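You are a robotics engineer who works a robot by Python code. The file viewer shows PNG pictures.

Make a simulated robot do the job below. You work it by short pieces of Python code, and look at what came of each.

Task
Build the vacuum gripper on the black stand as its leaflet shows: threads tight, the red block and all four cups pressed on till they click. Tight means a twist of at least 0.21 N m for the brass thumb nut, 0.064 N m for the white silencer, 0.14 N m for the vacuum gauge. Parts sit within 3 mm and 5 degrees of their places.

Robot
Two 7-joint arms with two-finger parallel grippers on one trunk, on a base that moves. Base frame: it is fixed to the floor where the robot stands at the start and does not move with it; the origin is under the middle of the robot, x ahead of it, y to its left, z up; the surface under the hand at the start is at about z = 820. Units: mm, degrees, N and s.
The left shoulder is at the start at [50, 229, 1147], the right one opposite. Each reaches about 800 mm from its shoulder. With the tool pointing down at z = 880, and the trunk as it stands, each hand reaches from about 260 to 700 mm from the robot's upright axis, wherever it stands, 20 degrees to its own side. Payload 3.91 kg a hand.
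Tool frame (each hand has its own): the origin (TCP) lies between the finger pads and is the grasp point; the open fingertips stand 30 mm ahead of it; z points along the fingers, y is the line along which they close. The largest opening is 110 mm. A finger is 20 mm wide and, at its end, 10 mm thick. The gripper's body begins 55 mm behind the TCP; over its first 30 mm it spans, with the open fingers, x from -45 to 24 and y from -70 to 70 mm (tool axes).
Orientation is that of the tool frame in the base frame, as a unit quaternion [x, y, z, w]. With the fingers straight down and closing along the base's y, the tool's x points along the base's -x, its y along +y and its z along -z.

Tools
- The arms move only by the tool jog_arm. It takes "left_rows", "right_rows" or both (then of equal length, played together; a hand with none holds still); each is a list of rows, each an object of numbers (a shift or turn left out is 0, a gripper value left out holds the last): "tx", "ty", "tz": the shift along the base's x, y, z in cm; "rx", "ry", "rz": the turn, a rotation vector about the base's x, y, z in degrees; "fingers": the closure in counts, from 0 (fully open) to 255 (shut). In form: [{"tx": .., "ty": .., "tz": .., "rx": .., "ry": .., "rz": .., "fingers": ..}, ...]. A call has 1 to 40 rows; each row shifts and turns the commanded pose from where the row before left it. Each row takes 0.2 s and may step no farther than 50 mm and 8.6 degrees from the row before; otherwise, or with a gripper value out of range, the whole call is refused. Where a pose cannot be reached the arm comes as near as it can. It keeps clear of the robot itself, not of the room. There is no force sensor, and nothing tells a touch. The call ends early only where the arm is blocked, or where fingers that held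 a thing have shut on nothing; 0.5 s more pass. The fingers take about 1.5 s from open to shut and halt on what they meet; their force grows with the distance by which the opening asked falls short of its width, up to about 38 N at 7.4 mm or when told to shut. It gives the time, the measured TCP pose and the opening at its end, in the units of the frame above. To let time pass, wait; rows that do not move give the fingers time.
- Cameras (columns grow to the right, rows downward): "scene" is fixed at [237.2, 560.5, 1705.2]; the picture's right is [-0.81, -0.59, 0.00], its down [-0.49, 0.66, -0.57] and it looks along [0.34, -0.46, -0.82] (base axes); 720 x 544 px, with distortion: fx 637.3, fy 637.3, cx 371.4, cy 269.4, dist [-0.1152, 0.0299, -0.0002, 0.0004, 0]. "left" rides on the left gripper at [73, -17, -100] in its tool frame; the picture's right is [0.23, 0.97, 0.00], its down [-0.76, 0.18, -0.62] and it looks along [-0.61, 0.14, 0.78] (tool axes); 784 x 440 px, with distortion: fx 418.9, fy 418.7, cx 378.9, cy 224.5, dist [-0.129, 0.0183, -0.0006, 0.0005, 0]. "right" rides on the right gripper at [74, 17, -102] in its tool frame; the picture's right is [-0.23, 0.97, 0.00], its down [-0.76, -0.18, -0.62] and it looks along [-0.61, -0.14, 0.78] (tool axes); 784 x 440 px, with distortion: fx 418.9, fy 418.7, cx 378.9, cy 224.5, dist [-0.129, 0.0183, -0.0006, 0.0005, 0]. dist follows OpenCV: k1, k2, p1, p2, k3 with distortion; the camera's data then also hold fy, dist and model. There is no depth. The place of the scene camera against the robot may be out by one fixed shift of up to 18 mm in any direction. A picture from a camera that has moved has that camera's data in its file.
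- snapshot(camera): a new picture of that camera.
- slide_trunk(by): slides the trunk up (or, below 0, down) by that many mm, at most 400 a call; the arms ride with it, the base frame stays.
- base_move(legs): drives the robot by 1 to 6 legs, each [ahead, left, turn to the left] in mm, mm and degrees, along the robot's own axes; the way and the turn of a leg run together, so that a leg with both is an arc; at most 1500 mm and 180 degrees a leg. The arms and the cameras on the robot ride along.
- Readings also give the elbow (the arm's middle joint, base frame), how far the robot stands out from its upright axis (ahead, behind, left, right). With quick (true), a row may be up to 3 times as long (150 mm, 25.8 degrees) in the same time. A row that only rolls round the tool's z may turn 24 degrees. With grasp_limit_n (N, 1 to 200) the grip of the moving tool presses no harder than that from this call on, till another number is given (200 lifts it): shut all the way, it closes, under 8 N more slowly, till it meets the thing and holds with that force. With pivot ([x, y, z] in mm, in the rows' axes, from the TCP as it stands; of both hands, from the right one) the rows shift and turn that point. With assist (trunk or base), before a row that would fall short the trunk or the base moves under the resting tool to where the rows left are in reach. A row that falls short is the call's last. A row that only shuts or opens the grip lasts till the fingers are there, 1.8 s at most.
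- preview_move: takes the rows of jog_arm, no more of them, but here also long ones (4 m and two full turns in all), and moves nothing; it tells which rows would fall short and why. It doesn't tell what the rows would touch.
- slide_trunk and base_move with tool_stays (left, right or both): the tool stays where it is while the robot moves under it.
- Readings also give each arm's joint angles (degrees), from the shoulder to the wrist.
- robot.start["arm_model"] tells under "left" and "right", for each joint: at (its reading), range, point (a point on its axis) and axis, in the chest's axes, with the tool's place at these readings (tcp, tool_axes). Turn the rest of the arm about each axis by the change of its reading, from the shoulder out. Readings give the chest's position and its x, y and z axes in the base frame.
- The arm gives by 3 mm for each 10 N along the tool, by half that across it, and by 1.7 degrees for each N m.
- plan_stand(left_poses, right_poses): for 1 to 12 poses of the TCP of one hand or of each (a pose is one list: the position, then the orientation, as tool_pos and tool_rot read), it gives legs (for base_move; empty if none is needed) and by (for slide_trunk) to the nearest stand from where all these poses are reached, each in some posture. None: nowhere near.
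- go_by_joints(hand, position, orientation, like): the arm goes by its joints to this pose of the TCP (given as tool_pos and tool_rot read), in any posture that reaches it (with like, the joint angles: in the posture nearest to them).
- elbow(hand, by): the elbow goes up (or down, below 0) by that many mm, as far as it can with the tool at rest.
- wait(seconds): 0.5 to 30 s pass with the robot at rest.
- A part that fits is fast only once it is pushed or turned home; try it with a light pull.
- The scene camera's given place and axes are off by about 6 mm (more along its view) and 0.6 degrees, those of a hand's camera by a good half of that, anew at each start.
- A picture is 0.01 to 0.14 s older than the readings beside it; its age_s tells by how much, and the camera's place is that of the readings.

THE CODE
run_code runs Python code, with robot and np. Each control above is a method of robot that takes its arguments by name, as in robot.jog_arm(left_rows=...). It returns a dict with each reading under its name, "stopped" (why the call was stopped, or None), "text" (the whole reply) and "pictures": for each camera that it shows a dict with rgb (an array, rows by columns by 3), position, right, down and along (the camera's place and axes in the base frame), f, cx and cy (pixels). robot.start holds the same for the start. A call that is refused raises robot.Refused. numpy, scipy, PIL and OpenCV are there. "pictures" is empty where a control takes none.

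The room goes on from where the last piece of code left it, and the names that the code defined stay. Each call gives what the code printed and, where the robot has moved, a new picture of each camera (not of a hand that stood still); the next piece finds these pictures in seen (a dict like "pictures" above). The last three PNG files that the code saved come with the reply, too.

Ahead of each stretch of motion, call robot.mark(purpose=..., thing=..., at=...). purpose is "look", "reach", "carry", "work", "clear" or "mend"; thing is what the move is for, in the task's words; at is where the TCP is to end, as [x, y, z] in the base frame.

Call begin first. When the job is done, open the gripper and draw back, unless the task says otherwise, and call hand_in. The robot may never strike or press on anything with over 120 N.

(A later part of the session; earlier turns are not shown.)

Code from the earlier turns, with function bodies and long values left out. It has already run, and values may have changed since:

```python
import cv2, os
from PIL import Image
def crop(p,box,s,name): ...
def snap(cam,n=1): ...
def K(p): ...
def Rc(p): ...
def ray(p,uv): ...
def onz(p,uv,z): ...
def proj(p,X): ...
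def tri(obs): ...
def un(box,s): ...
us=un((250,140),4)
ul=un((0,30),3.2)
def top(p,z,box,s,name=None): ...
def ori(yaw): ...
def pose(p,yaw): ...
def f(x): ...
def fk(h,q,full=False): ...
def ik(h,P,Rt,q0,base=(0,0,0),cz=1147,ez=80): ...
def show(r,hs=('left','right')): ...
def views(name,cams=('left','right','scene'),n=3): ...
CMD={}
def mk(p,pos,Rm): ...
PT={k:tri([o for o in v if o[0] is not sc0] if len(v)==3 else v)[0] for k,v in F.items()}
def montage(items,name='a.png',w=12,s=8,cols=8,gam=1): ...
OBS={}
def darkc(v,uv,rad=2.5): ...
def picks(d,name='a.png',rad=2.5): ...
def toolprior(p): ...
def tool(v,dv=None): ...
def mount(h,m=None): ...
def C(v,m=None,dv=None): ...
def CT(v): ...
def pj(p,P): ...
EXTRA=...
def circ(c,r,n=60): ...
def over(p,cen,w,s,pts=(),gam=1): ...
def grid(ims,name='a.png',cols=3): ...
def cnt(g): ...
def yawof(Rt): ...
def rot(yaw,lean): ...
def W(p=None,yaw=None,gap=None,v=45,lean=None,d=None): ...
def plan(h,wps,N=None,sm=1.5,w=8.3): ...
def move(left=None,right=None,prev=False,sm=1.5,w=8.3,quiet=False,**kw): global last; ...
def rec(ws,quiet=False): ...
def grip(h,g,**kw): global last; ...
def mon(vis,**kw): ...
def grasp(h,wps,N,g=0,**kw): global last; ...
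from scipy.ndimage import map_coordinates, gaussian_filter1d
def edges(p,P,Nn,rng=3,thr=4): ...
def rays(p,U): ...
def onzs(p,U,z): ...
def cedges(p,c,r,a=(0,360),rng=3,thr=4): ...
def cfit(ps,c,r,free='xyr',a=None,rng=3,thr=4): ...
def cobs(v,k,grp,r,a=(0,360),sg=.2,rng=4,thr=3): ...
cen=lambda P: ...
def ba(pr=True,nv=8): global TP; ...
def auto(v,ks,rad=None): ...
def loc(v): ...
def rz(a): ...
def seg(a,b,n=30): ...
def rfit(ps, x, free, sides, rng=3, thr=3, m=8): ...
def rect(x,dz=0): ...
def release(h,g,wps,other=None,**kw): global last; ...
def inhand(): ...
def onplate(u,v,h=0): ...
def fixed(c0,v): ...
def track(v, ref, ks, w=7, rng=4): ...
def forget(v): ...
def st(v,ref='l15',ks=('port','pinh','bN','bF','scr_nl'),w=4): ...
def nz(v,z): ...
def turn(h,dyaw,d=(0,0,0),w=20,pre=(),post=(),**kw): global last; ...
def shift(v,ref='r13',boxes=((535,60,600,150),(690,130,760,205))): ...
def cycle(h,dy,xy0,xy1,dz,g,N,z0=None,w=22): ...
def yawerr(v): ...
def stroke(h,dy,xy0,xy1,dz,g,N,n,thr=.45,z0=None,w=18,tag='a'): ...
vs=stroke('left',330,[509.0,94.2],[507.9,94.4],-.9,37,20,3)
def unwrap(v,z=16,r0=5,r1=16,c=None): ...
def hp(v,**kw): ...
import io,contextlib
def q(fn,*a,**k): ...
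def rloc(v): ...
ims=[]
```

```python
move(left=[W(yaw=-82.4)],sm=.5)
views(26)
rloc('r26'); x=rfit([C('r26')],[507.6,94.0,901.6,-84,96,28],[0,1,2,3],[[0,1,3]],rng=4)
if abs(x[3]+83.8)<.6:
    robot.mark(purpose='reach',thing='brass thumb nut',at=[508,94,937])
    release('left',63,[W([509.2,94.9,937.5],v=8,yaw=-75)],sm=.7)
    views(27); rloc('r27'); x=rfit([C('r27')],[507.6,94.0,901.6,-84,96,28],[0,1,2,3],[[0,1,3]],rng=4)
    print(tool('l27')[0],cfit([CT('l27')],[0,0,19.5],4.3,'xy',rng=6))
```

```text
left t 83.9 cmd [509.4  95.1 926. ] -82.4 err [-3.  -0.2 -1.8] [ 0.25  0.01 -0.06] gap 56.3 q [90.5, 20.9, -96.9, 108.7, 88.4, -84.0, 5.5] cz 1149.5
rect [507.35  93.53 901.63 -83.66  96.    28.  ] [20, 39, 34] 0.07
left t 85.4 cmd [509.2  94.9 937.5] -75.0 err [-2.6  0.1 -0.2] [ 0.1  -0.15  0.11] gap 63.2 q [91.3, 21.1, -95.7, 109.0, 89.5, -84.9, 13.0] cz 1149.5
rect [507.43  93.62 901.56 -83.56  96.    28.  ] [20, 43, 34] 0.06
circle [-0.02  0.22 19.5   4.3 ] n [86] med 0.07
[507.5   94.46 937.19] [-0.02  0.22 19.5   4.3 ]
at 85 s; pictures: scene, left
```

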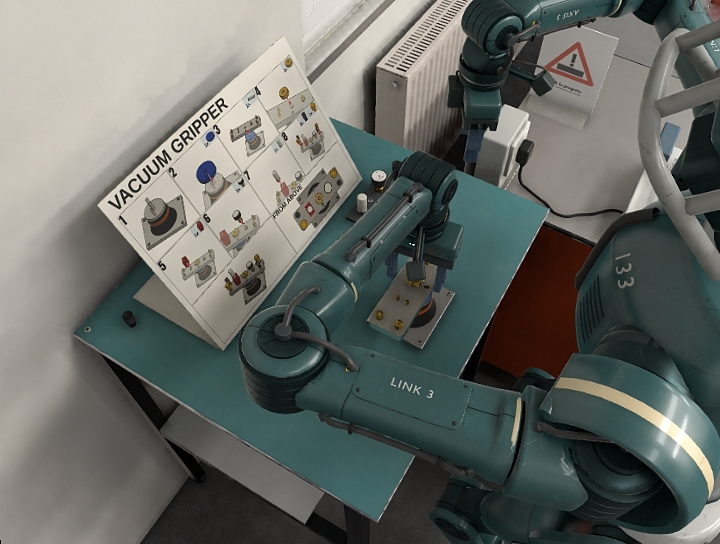

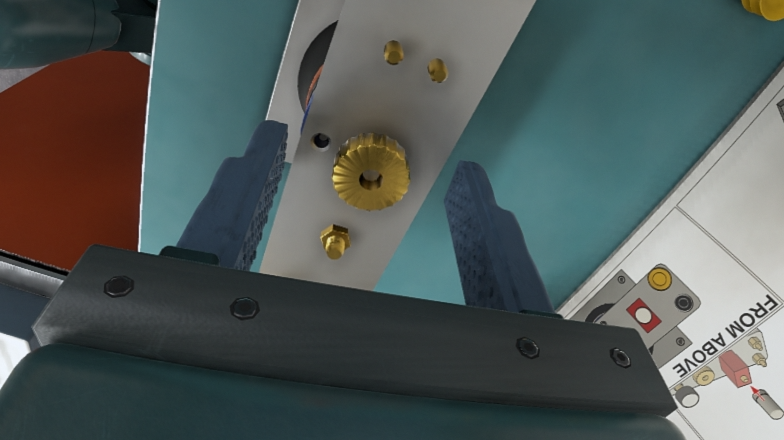

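```python
def phase(v):
    g=q(unwrap,v,z=19,r0=11.5,r1=14.3).astype('f4')[...,:2].mean(2); g=np.log(g+5)
    p=CT(v); c=q(cfit,[p],[0,0,19],4.3,'xy',rng=6)[:3]
    a=np.radians(np.arange(135,225,.5)); rr=np.arange(12,15.5,.05)
    P=c+np.stack([rr[:,None]*np.cos(a),rr[:,None]*np.sin(a),0*rr[:,None]*a],-1); u=pj(p,P).astype('f4'); im=cv2.remap(p['rgb'],u[...,0],u[...,1],cv2.INTER_CUBIC).astype('f4')
    y=(im[...,0]-im[...,2])/(im[...,0]+im[...,2]+1); e=y.sum(0); e=e-gaussian_filter1d(e,20)
    return round(float(np.degrees(np.angle((e*np.hanning(len(e))*np.exp(20j*a)).sum()))/20),1)
print([phase(v) for v in vs])
robot.mark(purpose='work',thing='brass thumb nut',at=[508,94,936])
grasp('left',[W(d=[0,0,-.8])],20,sm=.5)
views('b0',('left',),2); vs=['lb0']; p0=phase('lb0'); print(yawerr('lb0'),p0)
for i in range(4):
    turn('left',-44,[-.2,0,-.1],w=14)
    views('b%d'%(i+1),('left',),2); vs.append('lb%d'%(i+1)); e=yawerr(vs[-1]); p1=phase(vs[-1]); print(e,p1)
    if e>.45 or abs((p1-p0+9)%18-9)>2.5: break
views(28); rloc('r28'); x=rfit([C('r28')],[507.6,94.0,901.6,-84,96,28],[0,1,2,3],[[0,1,3]],rng=4)
Image.fromarray(np.vstack([q(unwrap,v,z=19) for v in vs])).save('a.png')
```

```text
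[8.2, 8.6, 8.6, 9.0]
left t 87.5 cmd [509.2  94.9 936.7] -75.0 err [-3.2 -0.9 -1.2] [ 0.19 -0.22  0.11] gap 26.7 q [91.2, 21.1, -95.8, 109.1, 89.3, -84.9, 13.1] cz 1149.5
0.14006919149981387 7.1
left t 88.9 cmd [509.   94.9 936.6] -119.0 err [-2.8 -0.9 -1.3] [ 0.02 -0.4  -0.08] gap 26.7 q [91.6, 21.2, -95.9, 109.2, 89.5, -84.6, -31.0] cz 1147.9
-0.04033462195230449 6.5
left t 90.2 cmd [508.8  94.9 936.5] -163.0 err [-2.5 -1.  -1.4] [-0.1  -0.44 -0.21] gap 26.7 q [91.0, 21.3, -95.8, 109.4, 88.6, -84.5, -74.9] cz 1152.2
-0.09550995862863154 7.7
left t 91.5 cmd [508.6  94.9 936.4] -207.0 err [-2.5 -1.1 -1.4] [-0.34 -0.41  0.4 ] gap 26.7 q [91.9, 21.4, -96.0, 109.5, 89.5, -84.2, -118.5] cz 1147.0
0.43510781215041994 6.7
left t 92.7 cmd [508.4  94.9 936.3] -251.0 err [-2.4  2.1 -1.5] [-0.08 -0.01  0.54] gap 27.1 q [91.7, 21.4, -95.8, 109.3, 89.8, -84.7, -162.7] cz 1147.2
0.503039851227871 3.8
rect [507.22  93.38 901.88 -83.51  96.    28.  ] [20, 46, 43] 0.06
at 93 s; pictures: scene, left, a.png
```

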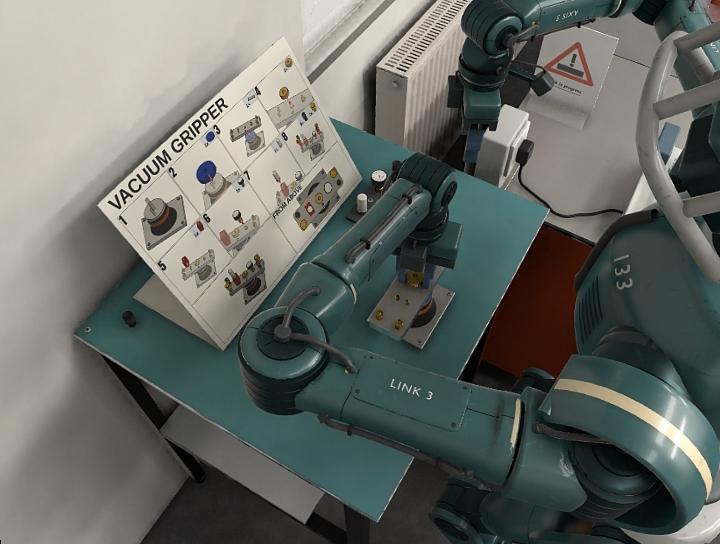

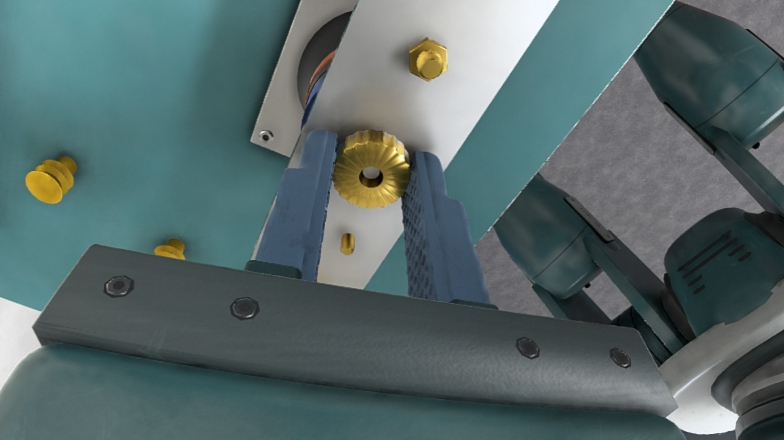

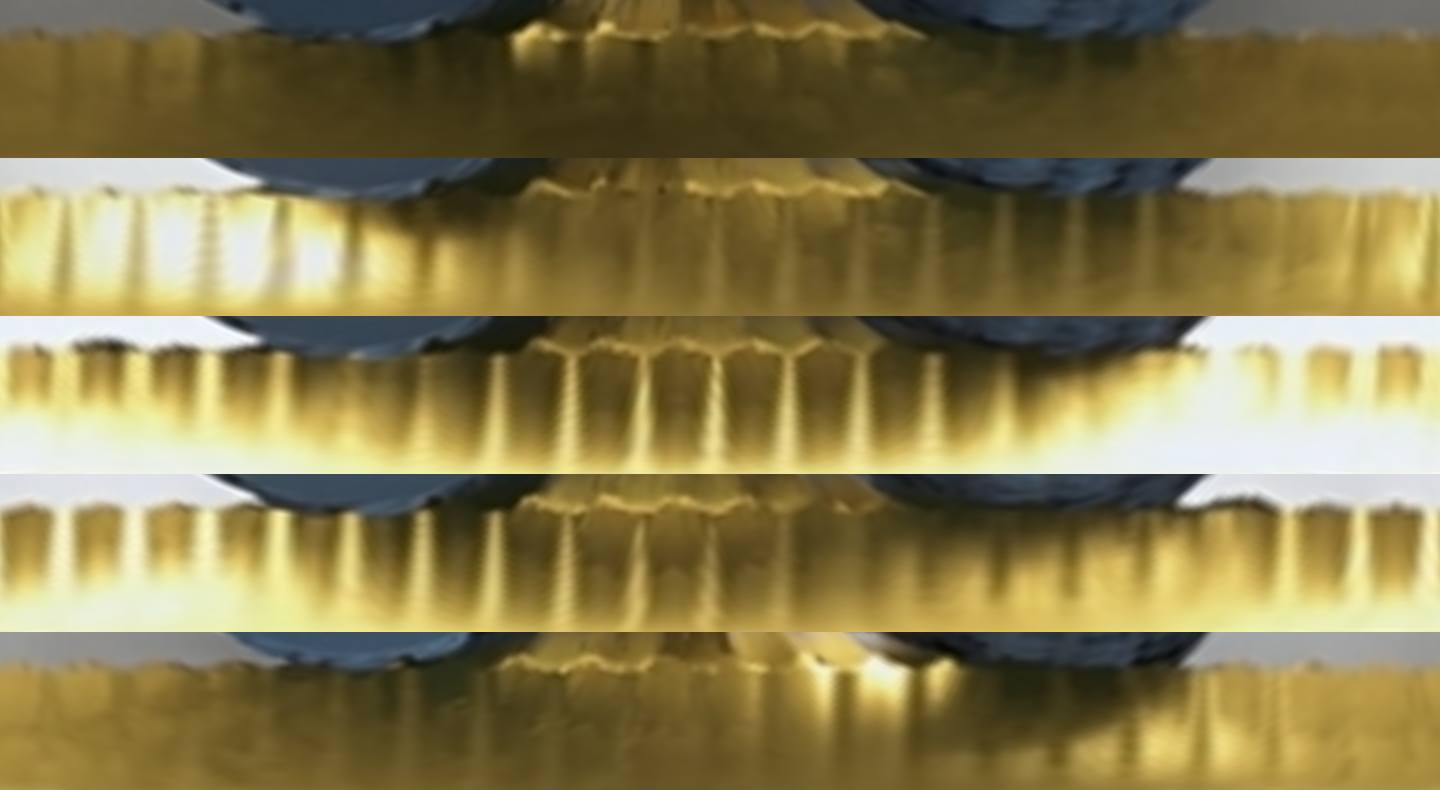

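```python
turn('left',-6,[0,0,0],w=3,pre=[dict(fingers=255)],grasp_limit_n=32)
views(29); print(yawerr('l29'),phase('l29'))
Image.fromarray(np.vstack([q(unwrap,v,z=19) for v in ('l28','l29')])).save('a.png')
for v in('l28','l29'):
    q(auto,v,['scr_fl']); q(track,v,'l20',['y2'],w=8); loc(v); forget(v)
```

```text
left t 93.7 cmd [508.4  94.9 936.3] -257.0 err [-2.3  2.1 -1.5] [0.08 0.01 0.49] gap 27.1 q [91.5, 21.5, -95.7, 109.3, 89.7, -84.8, -168.7] cz 1147.1
0.47859445779238013 -1.5
l28 d [ 0.02 -0.45  0.36  0.01 -0.02  0.  ] res [ 0.38 -0.34 -0.54  0.48] tool-cmd [-1.11  0.26 -0.33] [-0.03  0.03  0.5 ]
l29 d [ 0.46 -0.46  0.11  0.   -0.02  0.01] res [ 0.03 -0.58 -0.21  0.66] tool-cmd [-1.12  0.57 -0.93] [-0.02 -0.    0.49]
at 94 s; pictures: scene, left, a.png
```

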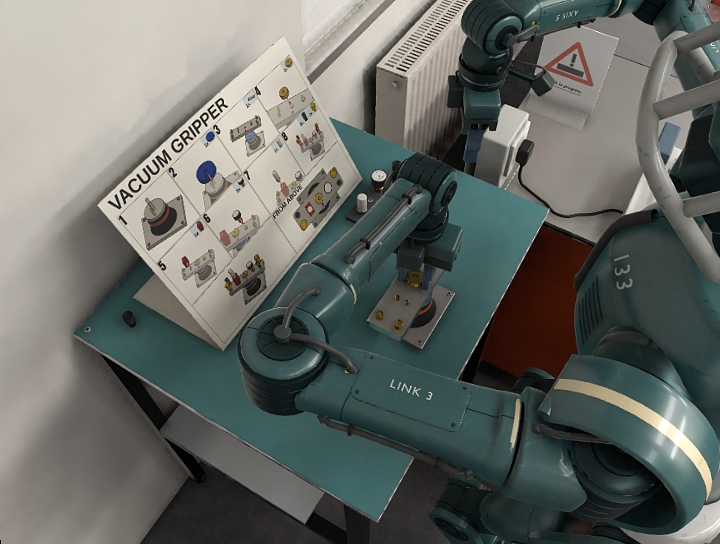

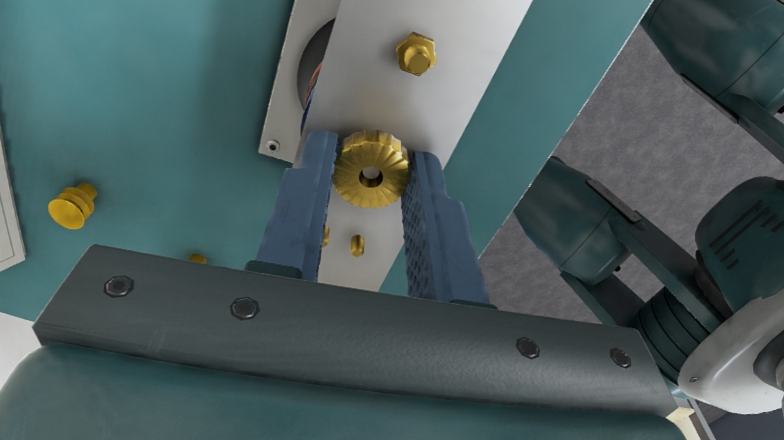

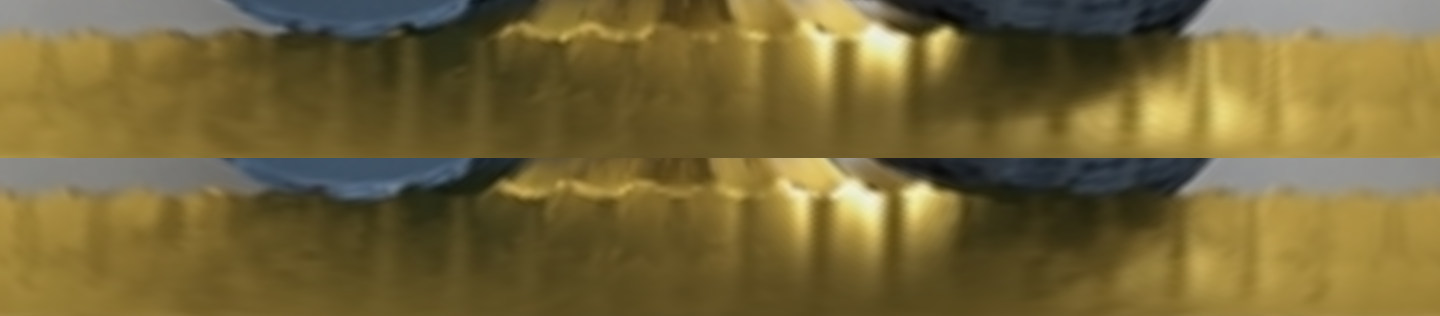

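```python
turn('left',44,[0,-.3,0],w=20,pre=[dict(fingers=cnt(36))],post=[dict(fingers=255)],grasp_limit_n=200)
views(30,('left',)); print(yawerr('l30'),phase('l30'))
turn('left',-39,[0,0,0],w=9)
views(31); print(yawerr('l31'),phase('l31'))
Image.fromarray(np.vstack([q(unwrap,v,z=19) for v in ('l29','l30','l31')])).save('a.png')
```

```text
left t 95.9 cmd [508.4  94.6 936.3] -213.0 err [-2.5 -0.3 -3.5] [-0.34  0.07  0.23] gap 26.4 q [91.3, 21.5, -96.2, 109.5, 89.3, -84.1, -124.7] cz 1150.3
0.25633308486982065 5.8
left t 97.5 cmd [508.4  94.6 936.3] -252.0 err [-2.1  0.8 -1.8] [-0.31 -0.13  0.96] gap 26.4 q [90.7, 21.5, -95.4, 109.3, 88.9, -84.9, -163.1] cz 1150.3
1.0404717415432263 -6.2
at 98 s; pictures: scene, left, a.png
```

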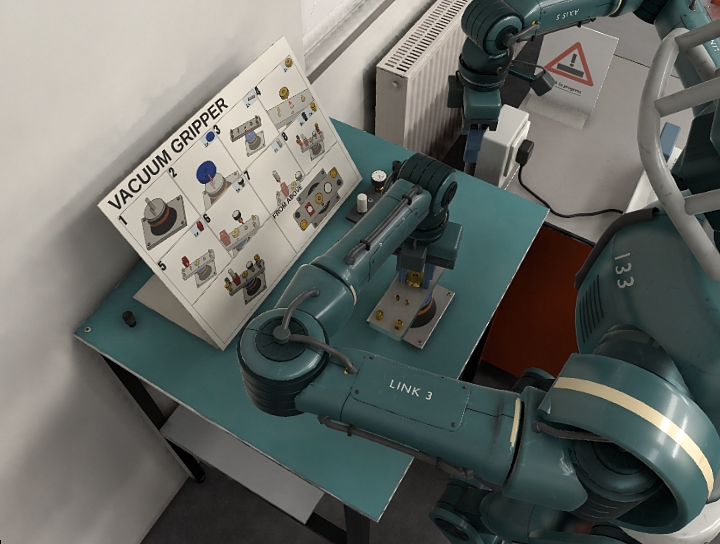

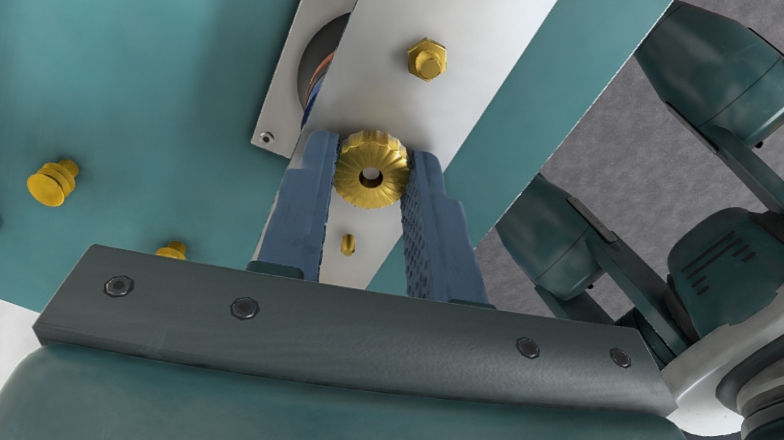

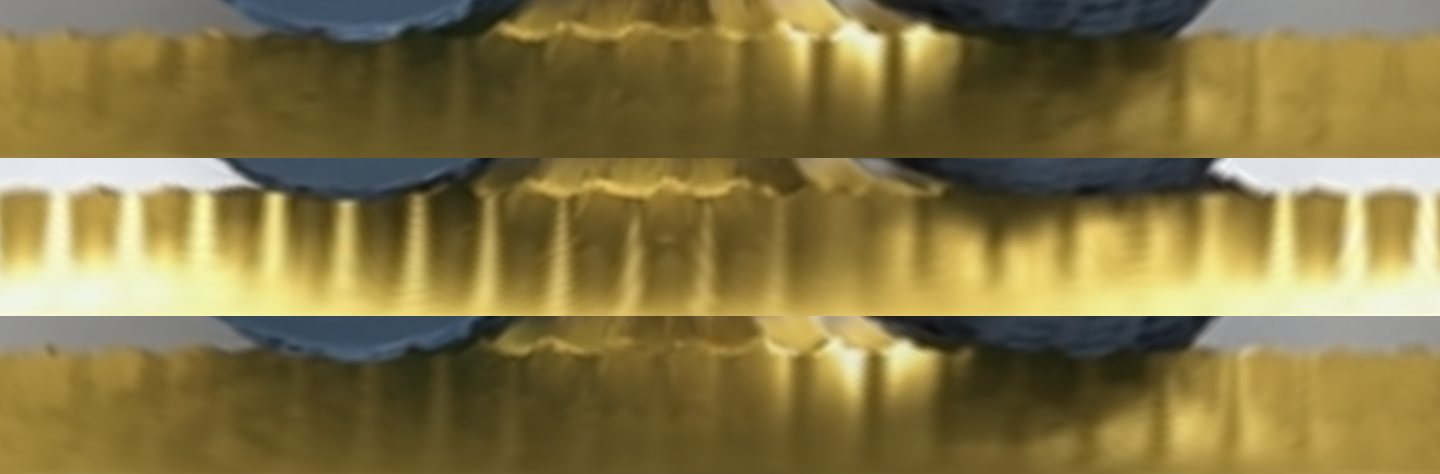

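```python
PT['red_top']=tri([(C('l9'),(432,178)),(C('l1'),(322,14)),(C('l0'),ul(1184,426)),(C('s0'),us(468,1007))])[0]; print(PT['red_top'])
c=PT['red_top']
rb=rfit([C('l9')],[c[0],c[1],c[2]-7.5,96,18,10],[0,1,3,4,5],[[0,1,2,3]],rng=5,m=3)
rb=rfit([C('l9'),C('l0'),C('l6'),C('s0'),C('l14')],rb,[0,1,2,3,4,5],[[0,1,2,3]]*4+[[0]],rng=2,m=3)
grid([over(C(v),rb[:3]-[0,0,12],w,250/w,[rect(rb),rect(rb,819.6-rb[2]),circ(c,3,12)]) for v,w in(('l9',50),('l0',30),('l6',50),('s0',25),('l14',80),('r0',35))])
```

```text
[468.72 268.68 862.35]
rect [468.86 268.09 854.85  94.31  15.6   10.1 ] [20, 50, 20, 44] 0.06
rect [468.64 268.01 854.98  94.2   15.78   9.82] [20, 50, 20, 44, 20, 50, 20, 41, 18, 43, 20, 50, 20, 44, 20, 50] 0.16
at 98 s; pictures: a.png
```

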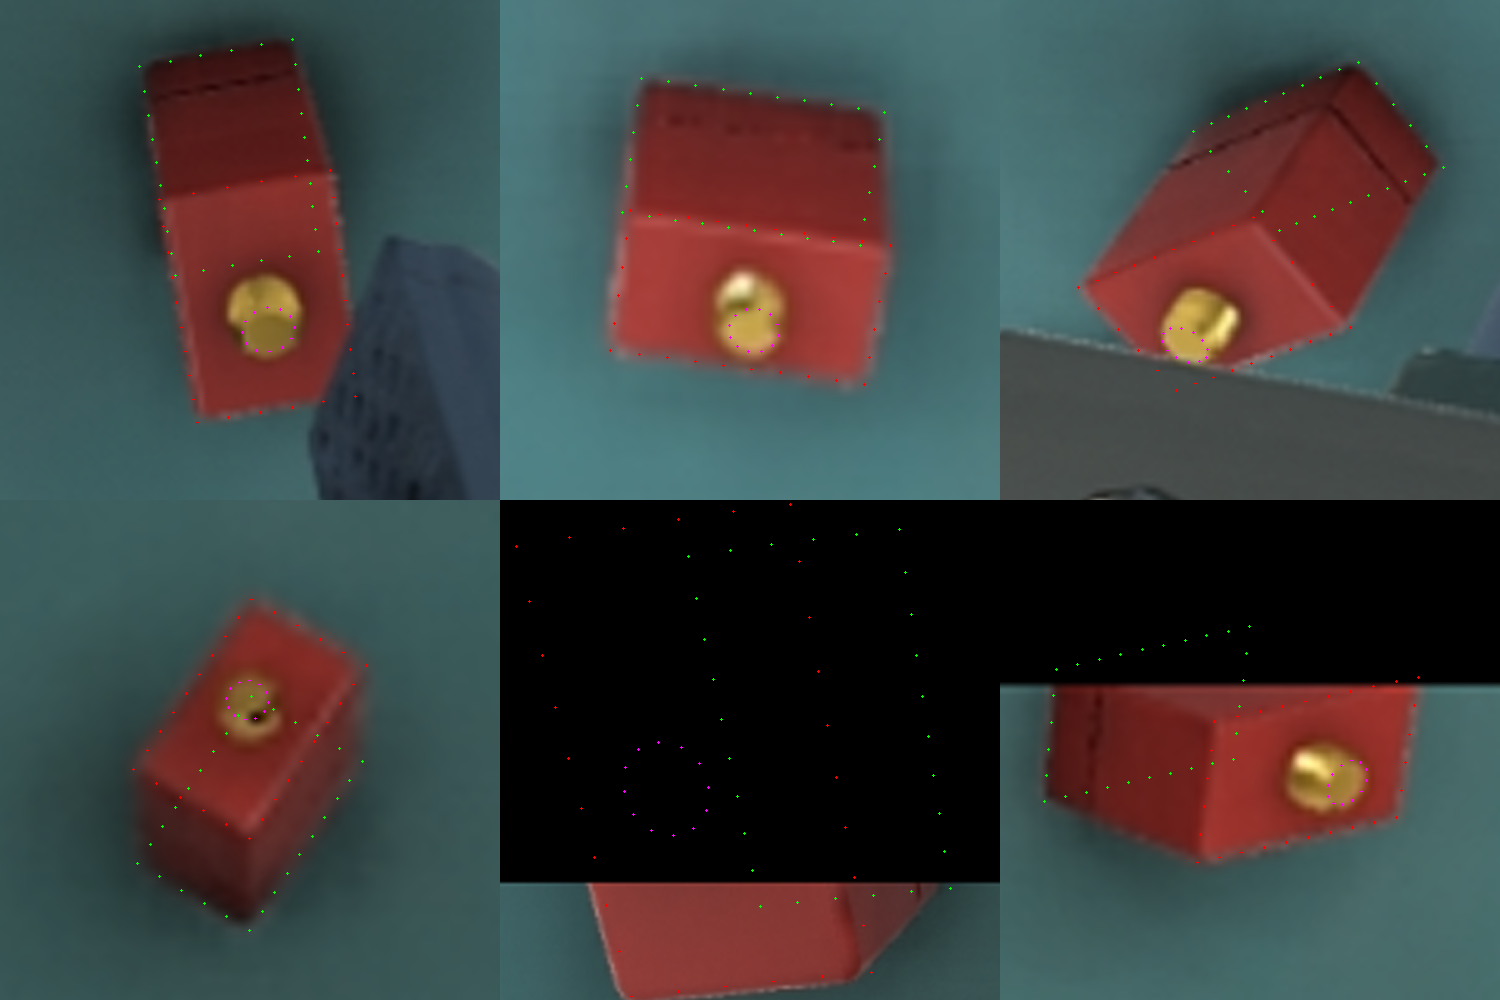

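```python
robot.mark(purpose='reach',thing='red block',at=[469,268,865])
release('left',38,[W(d=[0,0,32],v=25,gap=50,yaw=-247),W([474,250,965],yaw=-195),W([469.3,268,930],yaw=-176),W([469.3,268,897],yaw=-175.8,v=20)])
views(32)
rloc('r32'); plx=rfit([C('r32')],[507.6,94.0,901.6,-83.6,96,28],[0,1,2,3],[[0,1,3]],rng=4); print(q(cfit,[C('r32')],[507.6,94.0,917],4.3,'xz',rng=4))
rb2=rfit([C('l32')],rb,[0,1,3,4,5],[[0,1,2,3]],rng=6,m=3); print(tool('l32')[0])
grid([over(C('l32'),rb[:3]-[0,0,12],80,4,[rect(rb2),rect(rb2,819.6-rb[2])])],cols=1)
```

```text
left t 101.0 cmd [469.3 268.  897. ] -175.8 err [-3.2  0.7 -0.3] [-0.38 -0.11 -0.19] gap 50.3 q [88.9, 56.8, -102.4, 130.0, 80.9, -80.0, -101.9] cz 1147.3
rect [507.23  93.38 901.91 -83.5   96.    28.  ] [20, 50, 46] 0.06
[507.68  94.   916.43   4.3 ]
rect [468.71 268.48 854.98  93.95  15.95   9.94] [20, 50, 20, 50] 0.05
[466.65 268.55 896.5 ]
at 101 s; pictures: scene, left, a.png
```

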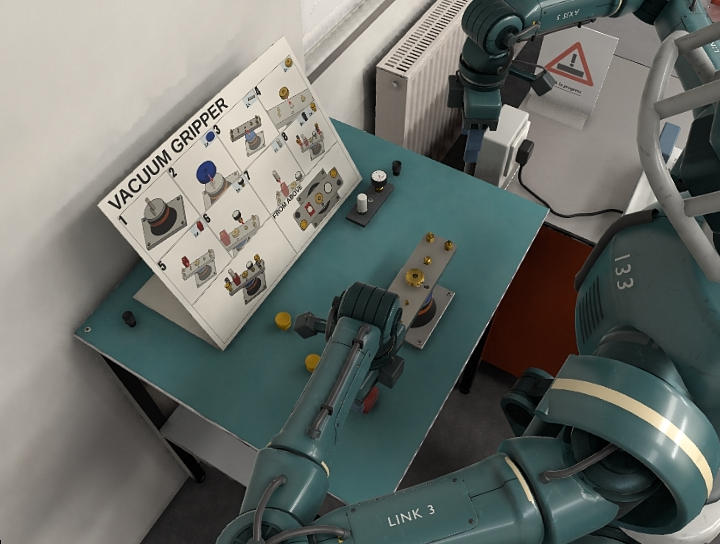

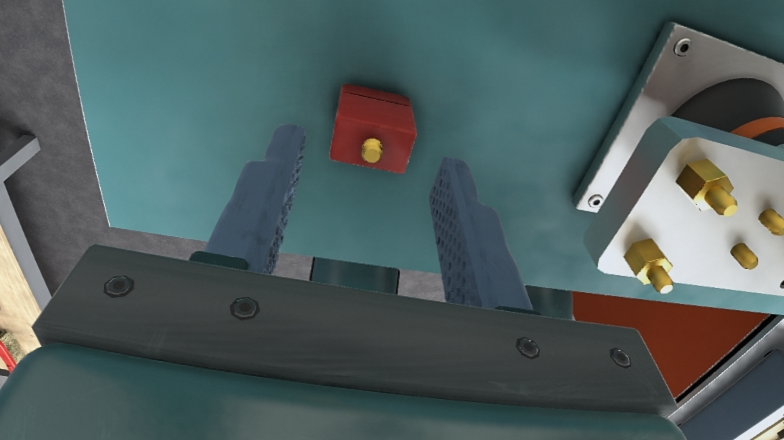

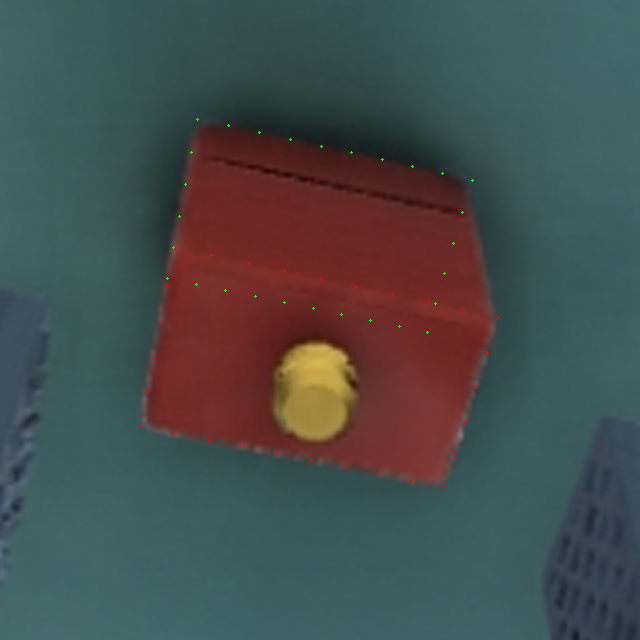

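```python
CMD['left'][0]+=[-1.8,0,-.7]
grasp('left',[W([469.5,267.9,865],yaw=-175.9,lean=[.35,.15],v=14)],200,sm=1)
views(33,('left',))
SA=6.5; PC=np.array([507.3,93.5,901.6])
for k,(u,v) in dict(pNL=(-16.5,82),pFL=(16.5,82),pNR=(-16.5,-82),pFR=(16.5,-82)).items(): PT[k]=onplate(u,v,18.5)
PT['port2']=onplate(0,-42,12);PT['bN2']=onplate(-8,42,9);PT['bF2']=onplate(8,42,9);PT['nut2']=np.array([507.65,94.15,916.4])
auto('l32',['scr_fl','scr_nl']);loc('l32');auto('r32',['scr_nr','scr_nl']);track('r32','r13',['hscr','gauge','lps'])
mon({'l32':'pNL pFL bN2 bF2','l33':'pNL pFL scr_fl scr_nl','r32':'port2 bN2 bF2 pFL pNR pFR','l27':'port2 bN2 bF2','l31':'port2 bN2'},w=18,s=8,cols=5)
```

```text
left t 102.8 cmd [469.5 267.9 865. ] -175.9 err [-1.5  0.8  0. ] [-0.46 -0.15 -0.09] gap 30.5 q [84.9, 55.7, -104.4, 127.9, 76.1, -77.1, -101.8] cz 1147.3
l32 scr_fl [-0.13  0.71]
l32 scr_nl [4.33 6.48]
l32 d [ 0.37 -0.06 -1.04  0.02 -0.09 -0.09] res [  3.11   1.78 -15.23 -19.49] tool-cmd [-2.27  0.49 -1.55] [-0.38 -0.19 -0.2 ]
r32 scr_nr [-0.04  0.02]
r32 scr_nl [0.02 0.09]
  hscr [-0.12  0.12] 0.95;  gauge [-0.12  0.12] 0.93;  lps [ 0.12 -0.12] 0.96;
at 103 s; pictures: scene, left, a.png
```

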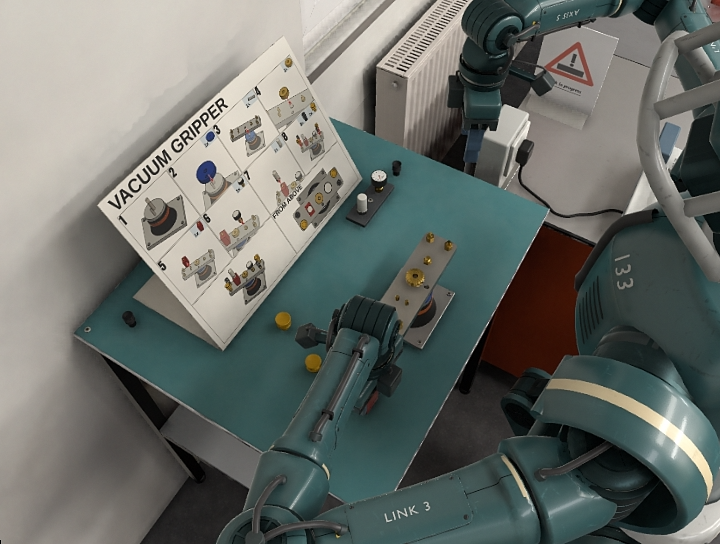

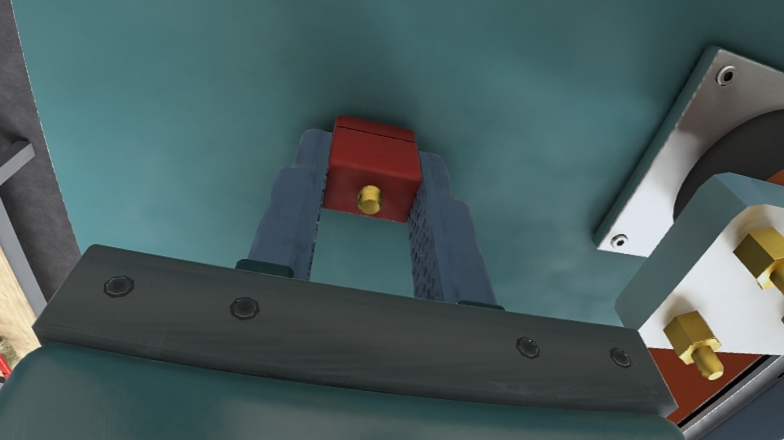

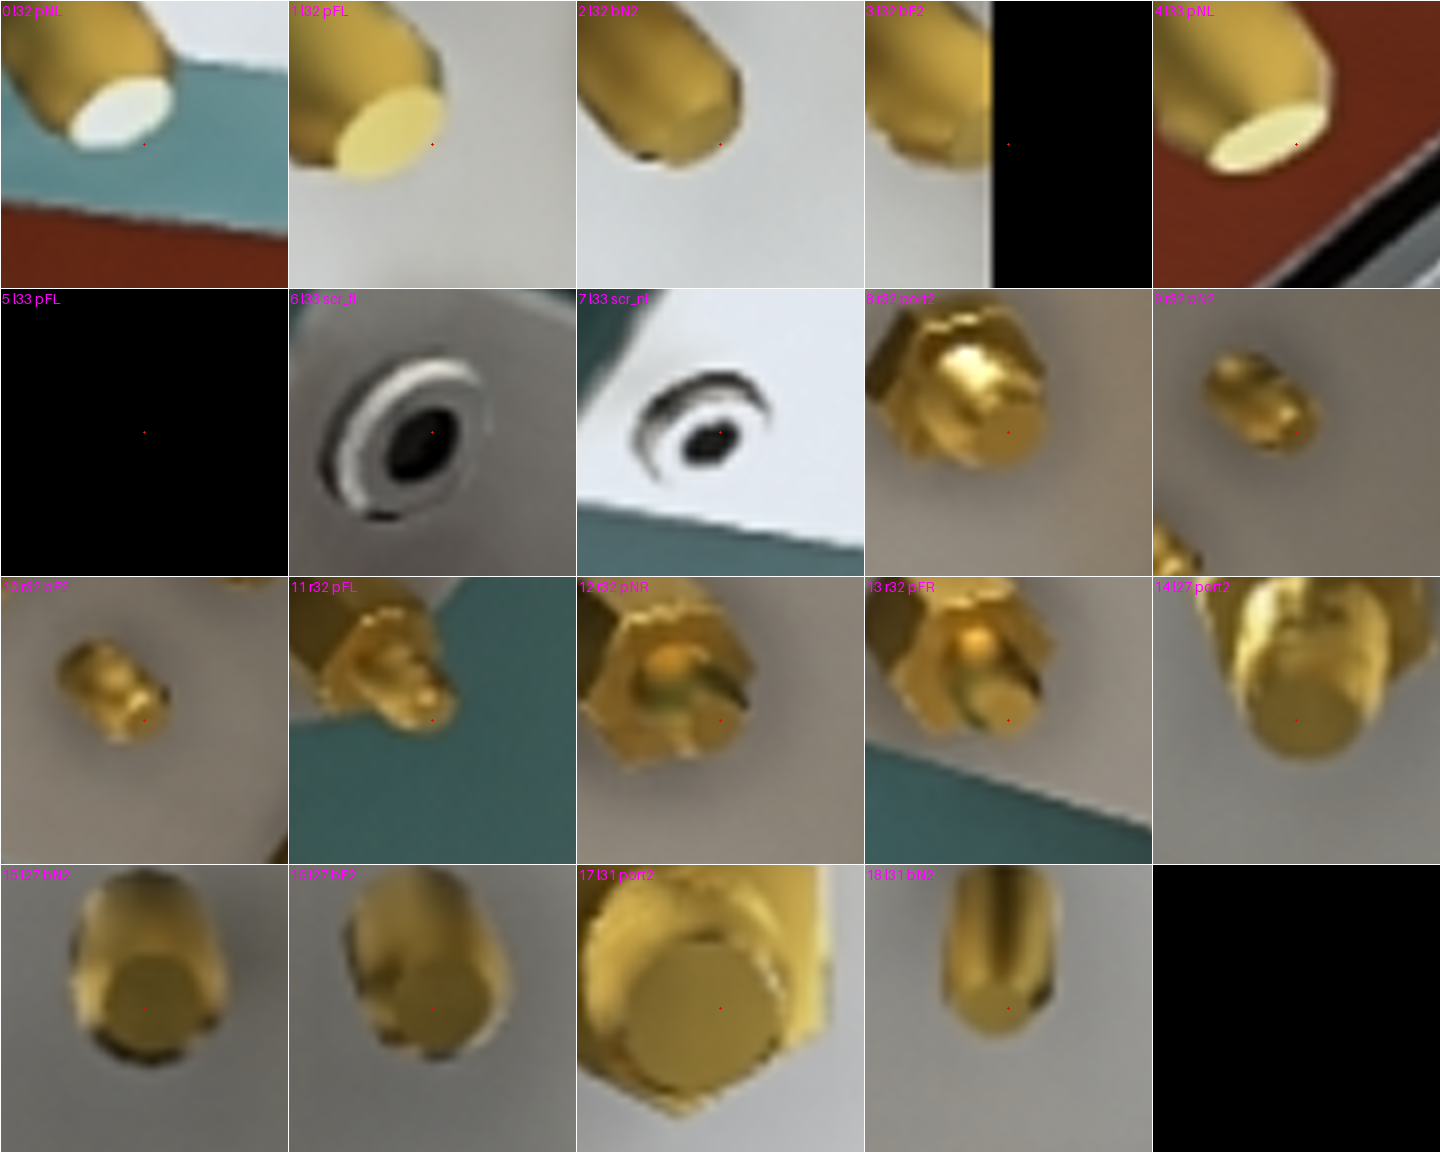

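```python
picks({0:(121,113,.3),1:(390,132,.3),2:(700,134),4:(1268,137,.3),8:(1009,432),9:(1297,436),10:(146,724),11:(432,714),12:(717,726),13:(1008,711),14:(1305,717,.3),15:(152,1003,.3),16:(443,1000,.3),17:(701,1018,.3),18:(996,1008,.3)})
picks({6:(422,445),7:(710,444)},rad=5)
OBS['l32','scr_nl']=(darkc('l32',np.array([596,202.]),3.5),.3); auto('l31',['scr_fl']); track('l31','l20',['y2'],w=8)
EXTRA.append(lambda P:np.r_[(P['bN2'][2]-P['bF2'][2])/.1,(P['bN2'][2]-P['bN'][2])/.1,(P['port2'][2]-P['port'][2])/.1,[(P[k][2]-P['pNL'][2])/.1 for k in('pFL','pNR','pFR')]])
ba(['stud','port2','bN2','bF2','pNL','pFL','pNR','pFR'],3)
PC[:2]=np.mean([PT[k][:2] for k in('pNL','pFL','pNR','pFR')],0); print(PC)
for k in('stud','port2','bN2','bF2','pNL','pFL','pNR','pFR'): print(k,rz(-SA).apply(PT[k]-PC))
p=CT('l33'); zt=tool('l33')[0][2]-855; print(zt)
bh=rfit([p],[0,0,zt,90,16,10],[0,1,3,5],[[1,3]],rng=4,m=3)
sh=cfit([p],[bh[0],0,zt-7],3.2,'xyr',rng=4)
grid([over(p,bh[:3]+[0,0,12],80,4,[rect(bh),rect(bh,35.4),circ(sh[:3],sh[3],16)],gam=.7)],cols=1)
```

```text
l31 scr_fl [-0.84 -0.05]
  y2 [ 0.   -0.12] 0.89;
chi2 117.1 dof 305 [ 9.73 55.68 30.15] {'blue': 29.57, 'fl': 29.49, 'y': 12.06, 'g': 13.09, 'nuth': 4.29}
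left [ 6.1   0.89 -7.6  -0.38  0.01 -0.13] [0.24 0.18 0.6  0.04 0.05 0.05]
right [ 1.15  2.01 -1.37  0.06  0.08 -0.01] [0.28 0.23 0.62 0.06 0.06 0.06]
l32 [ 0.23 -0.14 -0.35  0.01  0.    0.01] [466.88 268.41 896.14] ('tool-cmd', array([-2.42,  0.41, -0.86]), array([-0.39, -0.1 , -0.1 ]))
r32 [-0.29 -0.37  0.18 -0.02 -0.    0.02] [ 545.49 -100.86 1040.82] ('tool-cmd', array([ 0.49, -0.86,  0.82]), array([-0.05, -0.25, -0.1 ]))
l33 [ 0.63 -0.19 -0.21  0.   -0.01  0.01] [468.3  268.1  865.11] ('tool-cmd', array([-1.2 ,  0.2 ,  0.11]), array([-0.53, -0.18,  0.03]))
stud [507.71  94.27 911.97] [0.17 0.18 0.74]
port2 [512.12  52.22 913.49] [0.21 0.25 0.62]
bN2 [494.62 134.72 910.54] [0.19 0.23 0.61]
bF2 [510.53 136.71 910.55] [0.22 0.25 0.62]
pNL [482.02 173.61 919.52] [0.3  0.45 0.64]
pFL [513.98 177.26 919.52] [0.22 0.38 0.64]
pNR [500.7   10.72 919.52] [0.34 0.43 0.65]
pFR [532.53  13.96 919.52] [0.37 0.44 0.65]
[507.31  93.89 901.6 ]
stud [ 0.45  0.33 10.37]
port2 [  0.07 -41.94  11.89]
bN2 [-7.98 42.    8.94]
bF2 [ 8.05 42.18  8.95]
pNL [-16.1   82.08  17.92]
pFL [16.06 82.08 17.92]
pNR [-15.97 -81.89  17.92]
pFR [ 16.01 -82.27  17.92]
10.113041757740348
rect [ -0.11 -26.08  10.11  89.84  16.     9.01] [37, 39] 0.06
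circle [-0.09  0.1   3.11  3.02] n [80] med 0.04
at 103 s; pictures: a.png
```

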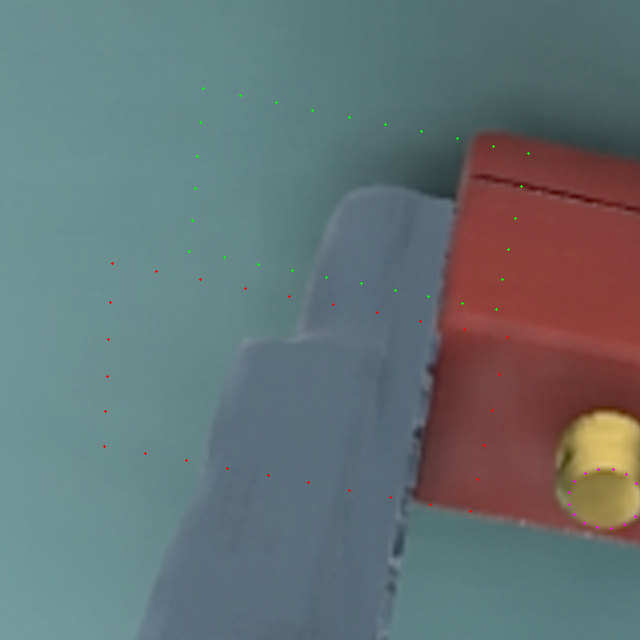

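```python
off=np.array([-.1,.05,45.5]); BT=(PT['bN2']+PT['bF2'])/2
tg=np.array([BT[0]+.3,BT[1]+.3,961])
robot.mark(purpose='carry',thing='red block',at=[float(tg[0]),float(tg[1]),947])
move(left=[W(d=[0,3,60],v=25),W([476,250,980],yaw=-150),W([tg[0],tg[1],980],yaw=-87,lean=[0,.1]),W(tg,yaw=-83.4,v=12)])
views(34)
mon({'l34':'pNL pFL bN2 bF2 scr_nr scr_fr scr_nl scr_fl nut2 y2'},w=20,s=7,cols=5)
```

```text
left t 106.6 cmd [502.88 136.01 961.  ] -83.4 err [-0.48  1.09  0.7 ] [ 0.17 -0.25  0.05] gap 30.5 q [96.7, 29.1, -96.4, 115.3, 93.8, -84.9, 2.3] cz 1147.0
at 107 s; pictures: scene, left, a.png
```

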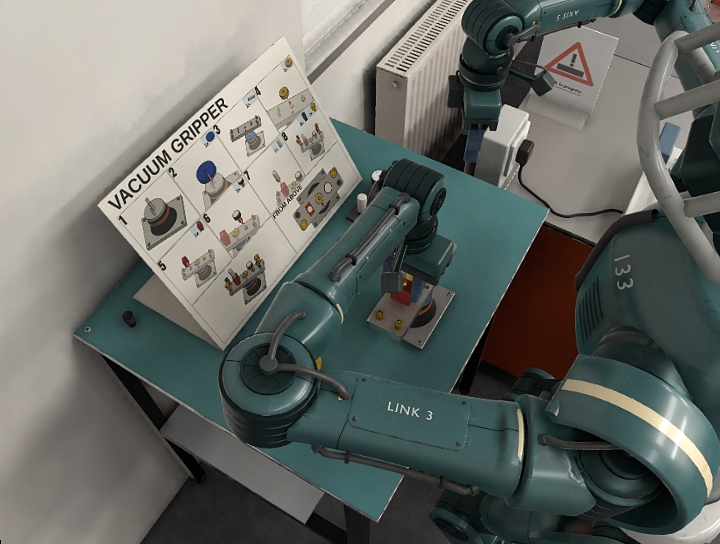

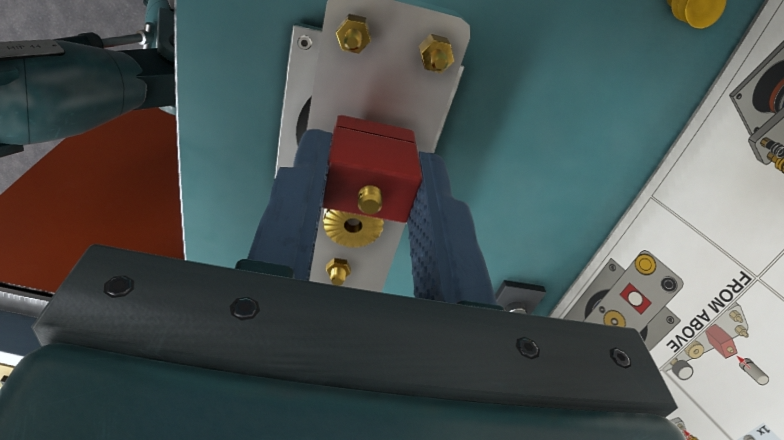

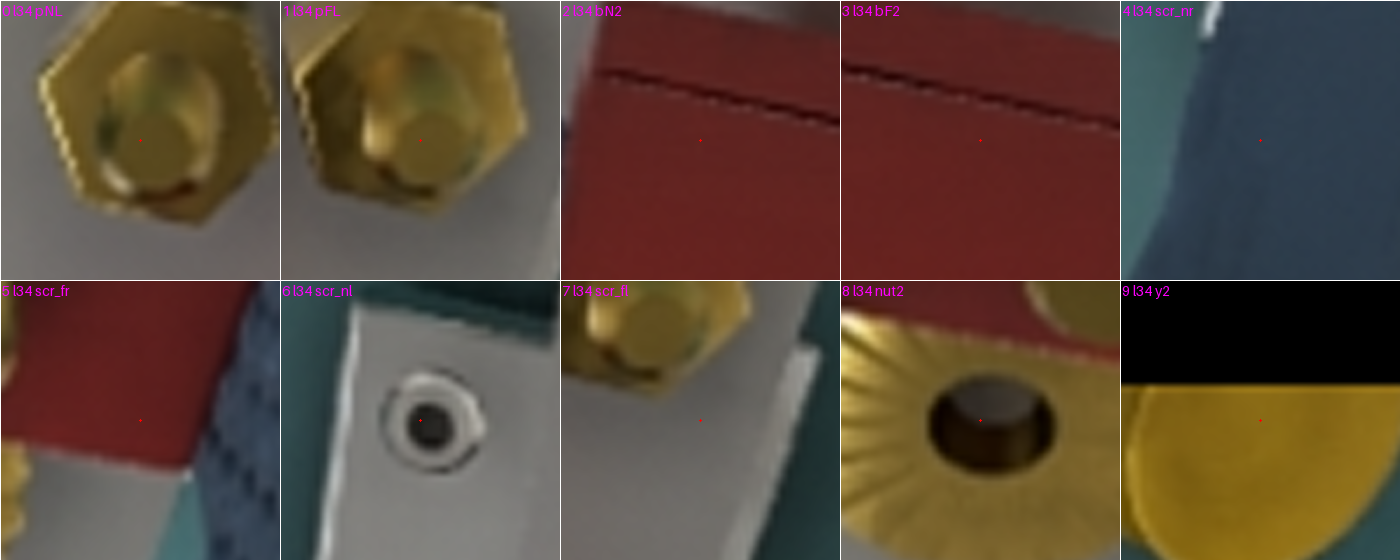

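```python
picks({0:(155,150),1:(430,147),6:(429,426)},rad=4.5); loc('l34')
for v in('l34','l31','l27','r32'): q(cobs,v,'nut2','nuth',4.3,rng=2,sg=.25)
ba(['nut2','bN2','bF2','pNL','pFL'],1); BT=(PT['bN2']+PT['bF2'])/2
P,Rt=tool('l34'); dc=P+Rt.apply(off); print(dc,dc-BT); cfit([CT('l34')],sh[:3],3.0,'xyr',rng=2)
rloc('r34'); xb=np.r_[dc,yawof(Rt)+90,16,10]
grid([over(C('r34'),dc+[0,0,10],60,6,[rect(xb),rect(xb,35.4),circ(PT['bN2'],2,10),circ(PT['bF2'],2,10)],gam=.7)],cols=1)
```

```text
l34 d [-0.78  0.25  0.18  0.02  0.02 -0.01] res [-0.4  -0.19  0.39  0.54 -0.21 -0.37] tool-cmd [-1.08  0.14  0.92] [ 0.21 -0.32  0.05]
chi2 121.2 dof 320 [ 9.73 55.69 30.15] {'blue': 29.56, 'fl': 29.49, 'y': 12.06, 'g': 13.08, 'nuth': 4.3}
left [ 6.13  0.9  -7.63 -0.37  0.01 -0.13] [0.22 0.17 0.6  0.04 0.05 0.05]
right [ 1.15  2.01 -1.38  0.06  0.09 -0.01] [0.27 0.23 0.62 0.06 0.06 0.06]
l34 [-0.71  0.27  0.3   0.01  0.01 -0.01] [501.86 136.17 962.03] ('tool-cmd', array([-1.01,  0.16,  1.03]), array([ 0.2 , -0.32,  0.05]))
nut2 [507.8   94.13 916.6 ] [0.18 0.2  0.61]
bN2 [494.63 134.73 910.51] [0.18 0.22 0.61]
bF2 [510.54 136.74 910.52] [0.21 0.24 0.61]
pNL [482.1  173.64 919.55] [0.21 0.25 0.62]
pFL [514.01 177.3  919.55] [0.19 0.25 0.62]
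[502.1  136.24 916.53] [-0.49  0.5   6.01]
circle [-0.47  0.05  3.11  3.36] n [70] med 0.11
at 107 s; pictures: a.png
```

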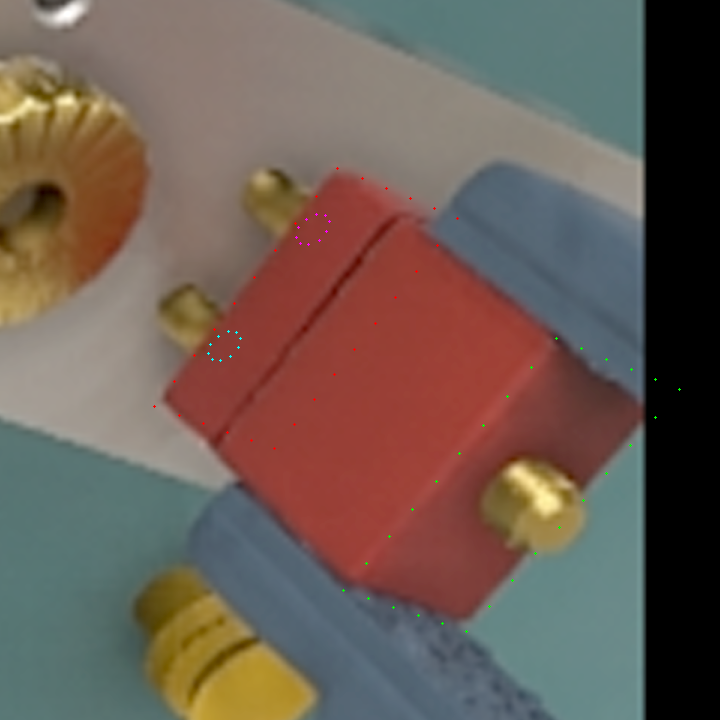

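```python
def bst(v,ref='l34'):
    q(track,v,ref,['pNL','pFL'],w=7); q(auto,v,['scr_nl']); loc(v); forget(v); P,Rt=tool(v)
    s_=q(cfit,[CT(v)],sh[:3],3.2,'xyr',rng=4); print('bottom',P+Rt.apply(off),'stud in hand',s_)
move(left=[W(d=[.45,-.45,-4],v=4),W(d=[0,0,-11],v=4)],sm=.7)
views(35); bst('l35')
```

```text
left t 107.8 cmd [503.33 135.56 946.  ] -83.4 err [-1.83 -0.56  1.4 ] [ 0.17 -0.25 -0.11] gap 30.5 q [96.1, 28.8, -98.4, 115.2, 92.3, -83.0, 2.4] cz 1147.4
l35 d [-0.43  0.57  0.84  0.05  0.01 -0.03] res [-0.96 -0.45  0.97  1.49 -0.09 -1.03] tool-cmd [-0.98 -0.11  2.79] [ 0.21 -0.31 -0.12]
bottom [502.57 135.53 903.29] stud in hand [-0.67  0.03  3.11  3.51]
at 108 s; pictures: scene, left
```

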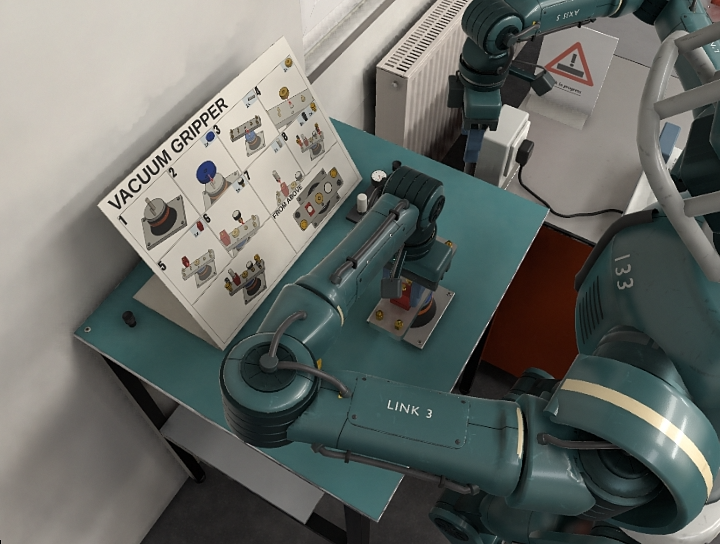

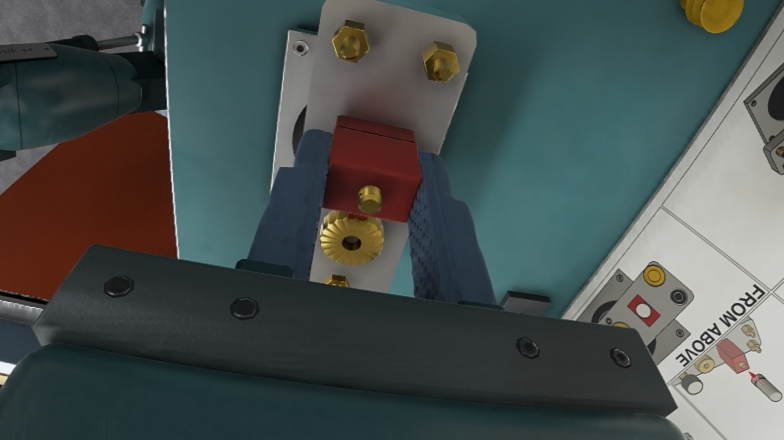

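```python
robot.mark(purpose='work',thing='red block',at=[503,136,947])
move(left=[W(d=[0,0,-8],v=3)],sm=.7)
views(36); bst('l36')
for v in('r35','r36'): rloc(v)
xb=np.r_[BT[:2],901.6,SA,16,10]
grid([over(C(v),xb[:3]+[0,0,15],50,6,[rect(xb),rect(xb,35.4)],gam=.7) for v in('r35','r36')],cols=2)
```

```text
left t 108.8 cmd [503.33 135.56 938.  ] -83.4 err [-0.53  0.14  8.6 ] [ 0.01 -0.26 -0.11] gap 30.5 q [95.7, 28.9, -98.3, 114.9, 92.1, -82.9, 2.1] cz 1148.4
l36 d [-0.8  -0.28  0.85  0.03 -0.02 -0.01] res [-2.11 -0.72  0.88  1.63  0.52 -0.52] tool-cmd [-0.73 -0.25  9.73] [ 0.03 -0.27 -0.12]
bottom [502.79 135.24 902.23] stud in hand [-0.68  0.03  3.11  3.52]
at 109 s; pictures: scene, a.png
```

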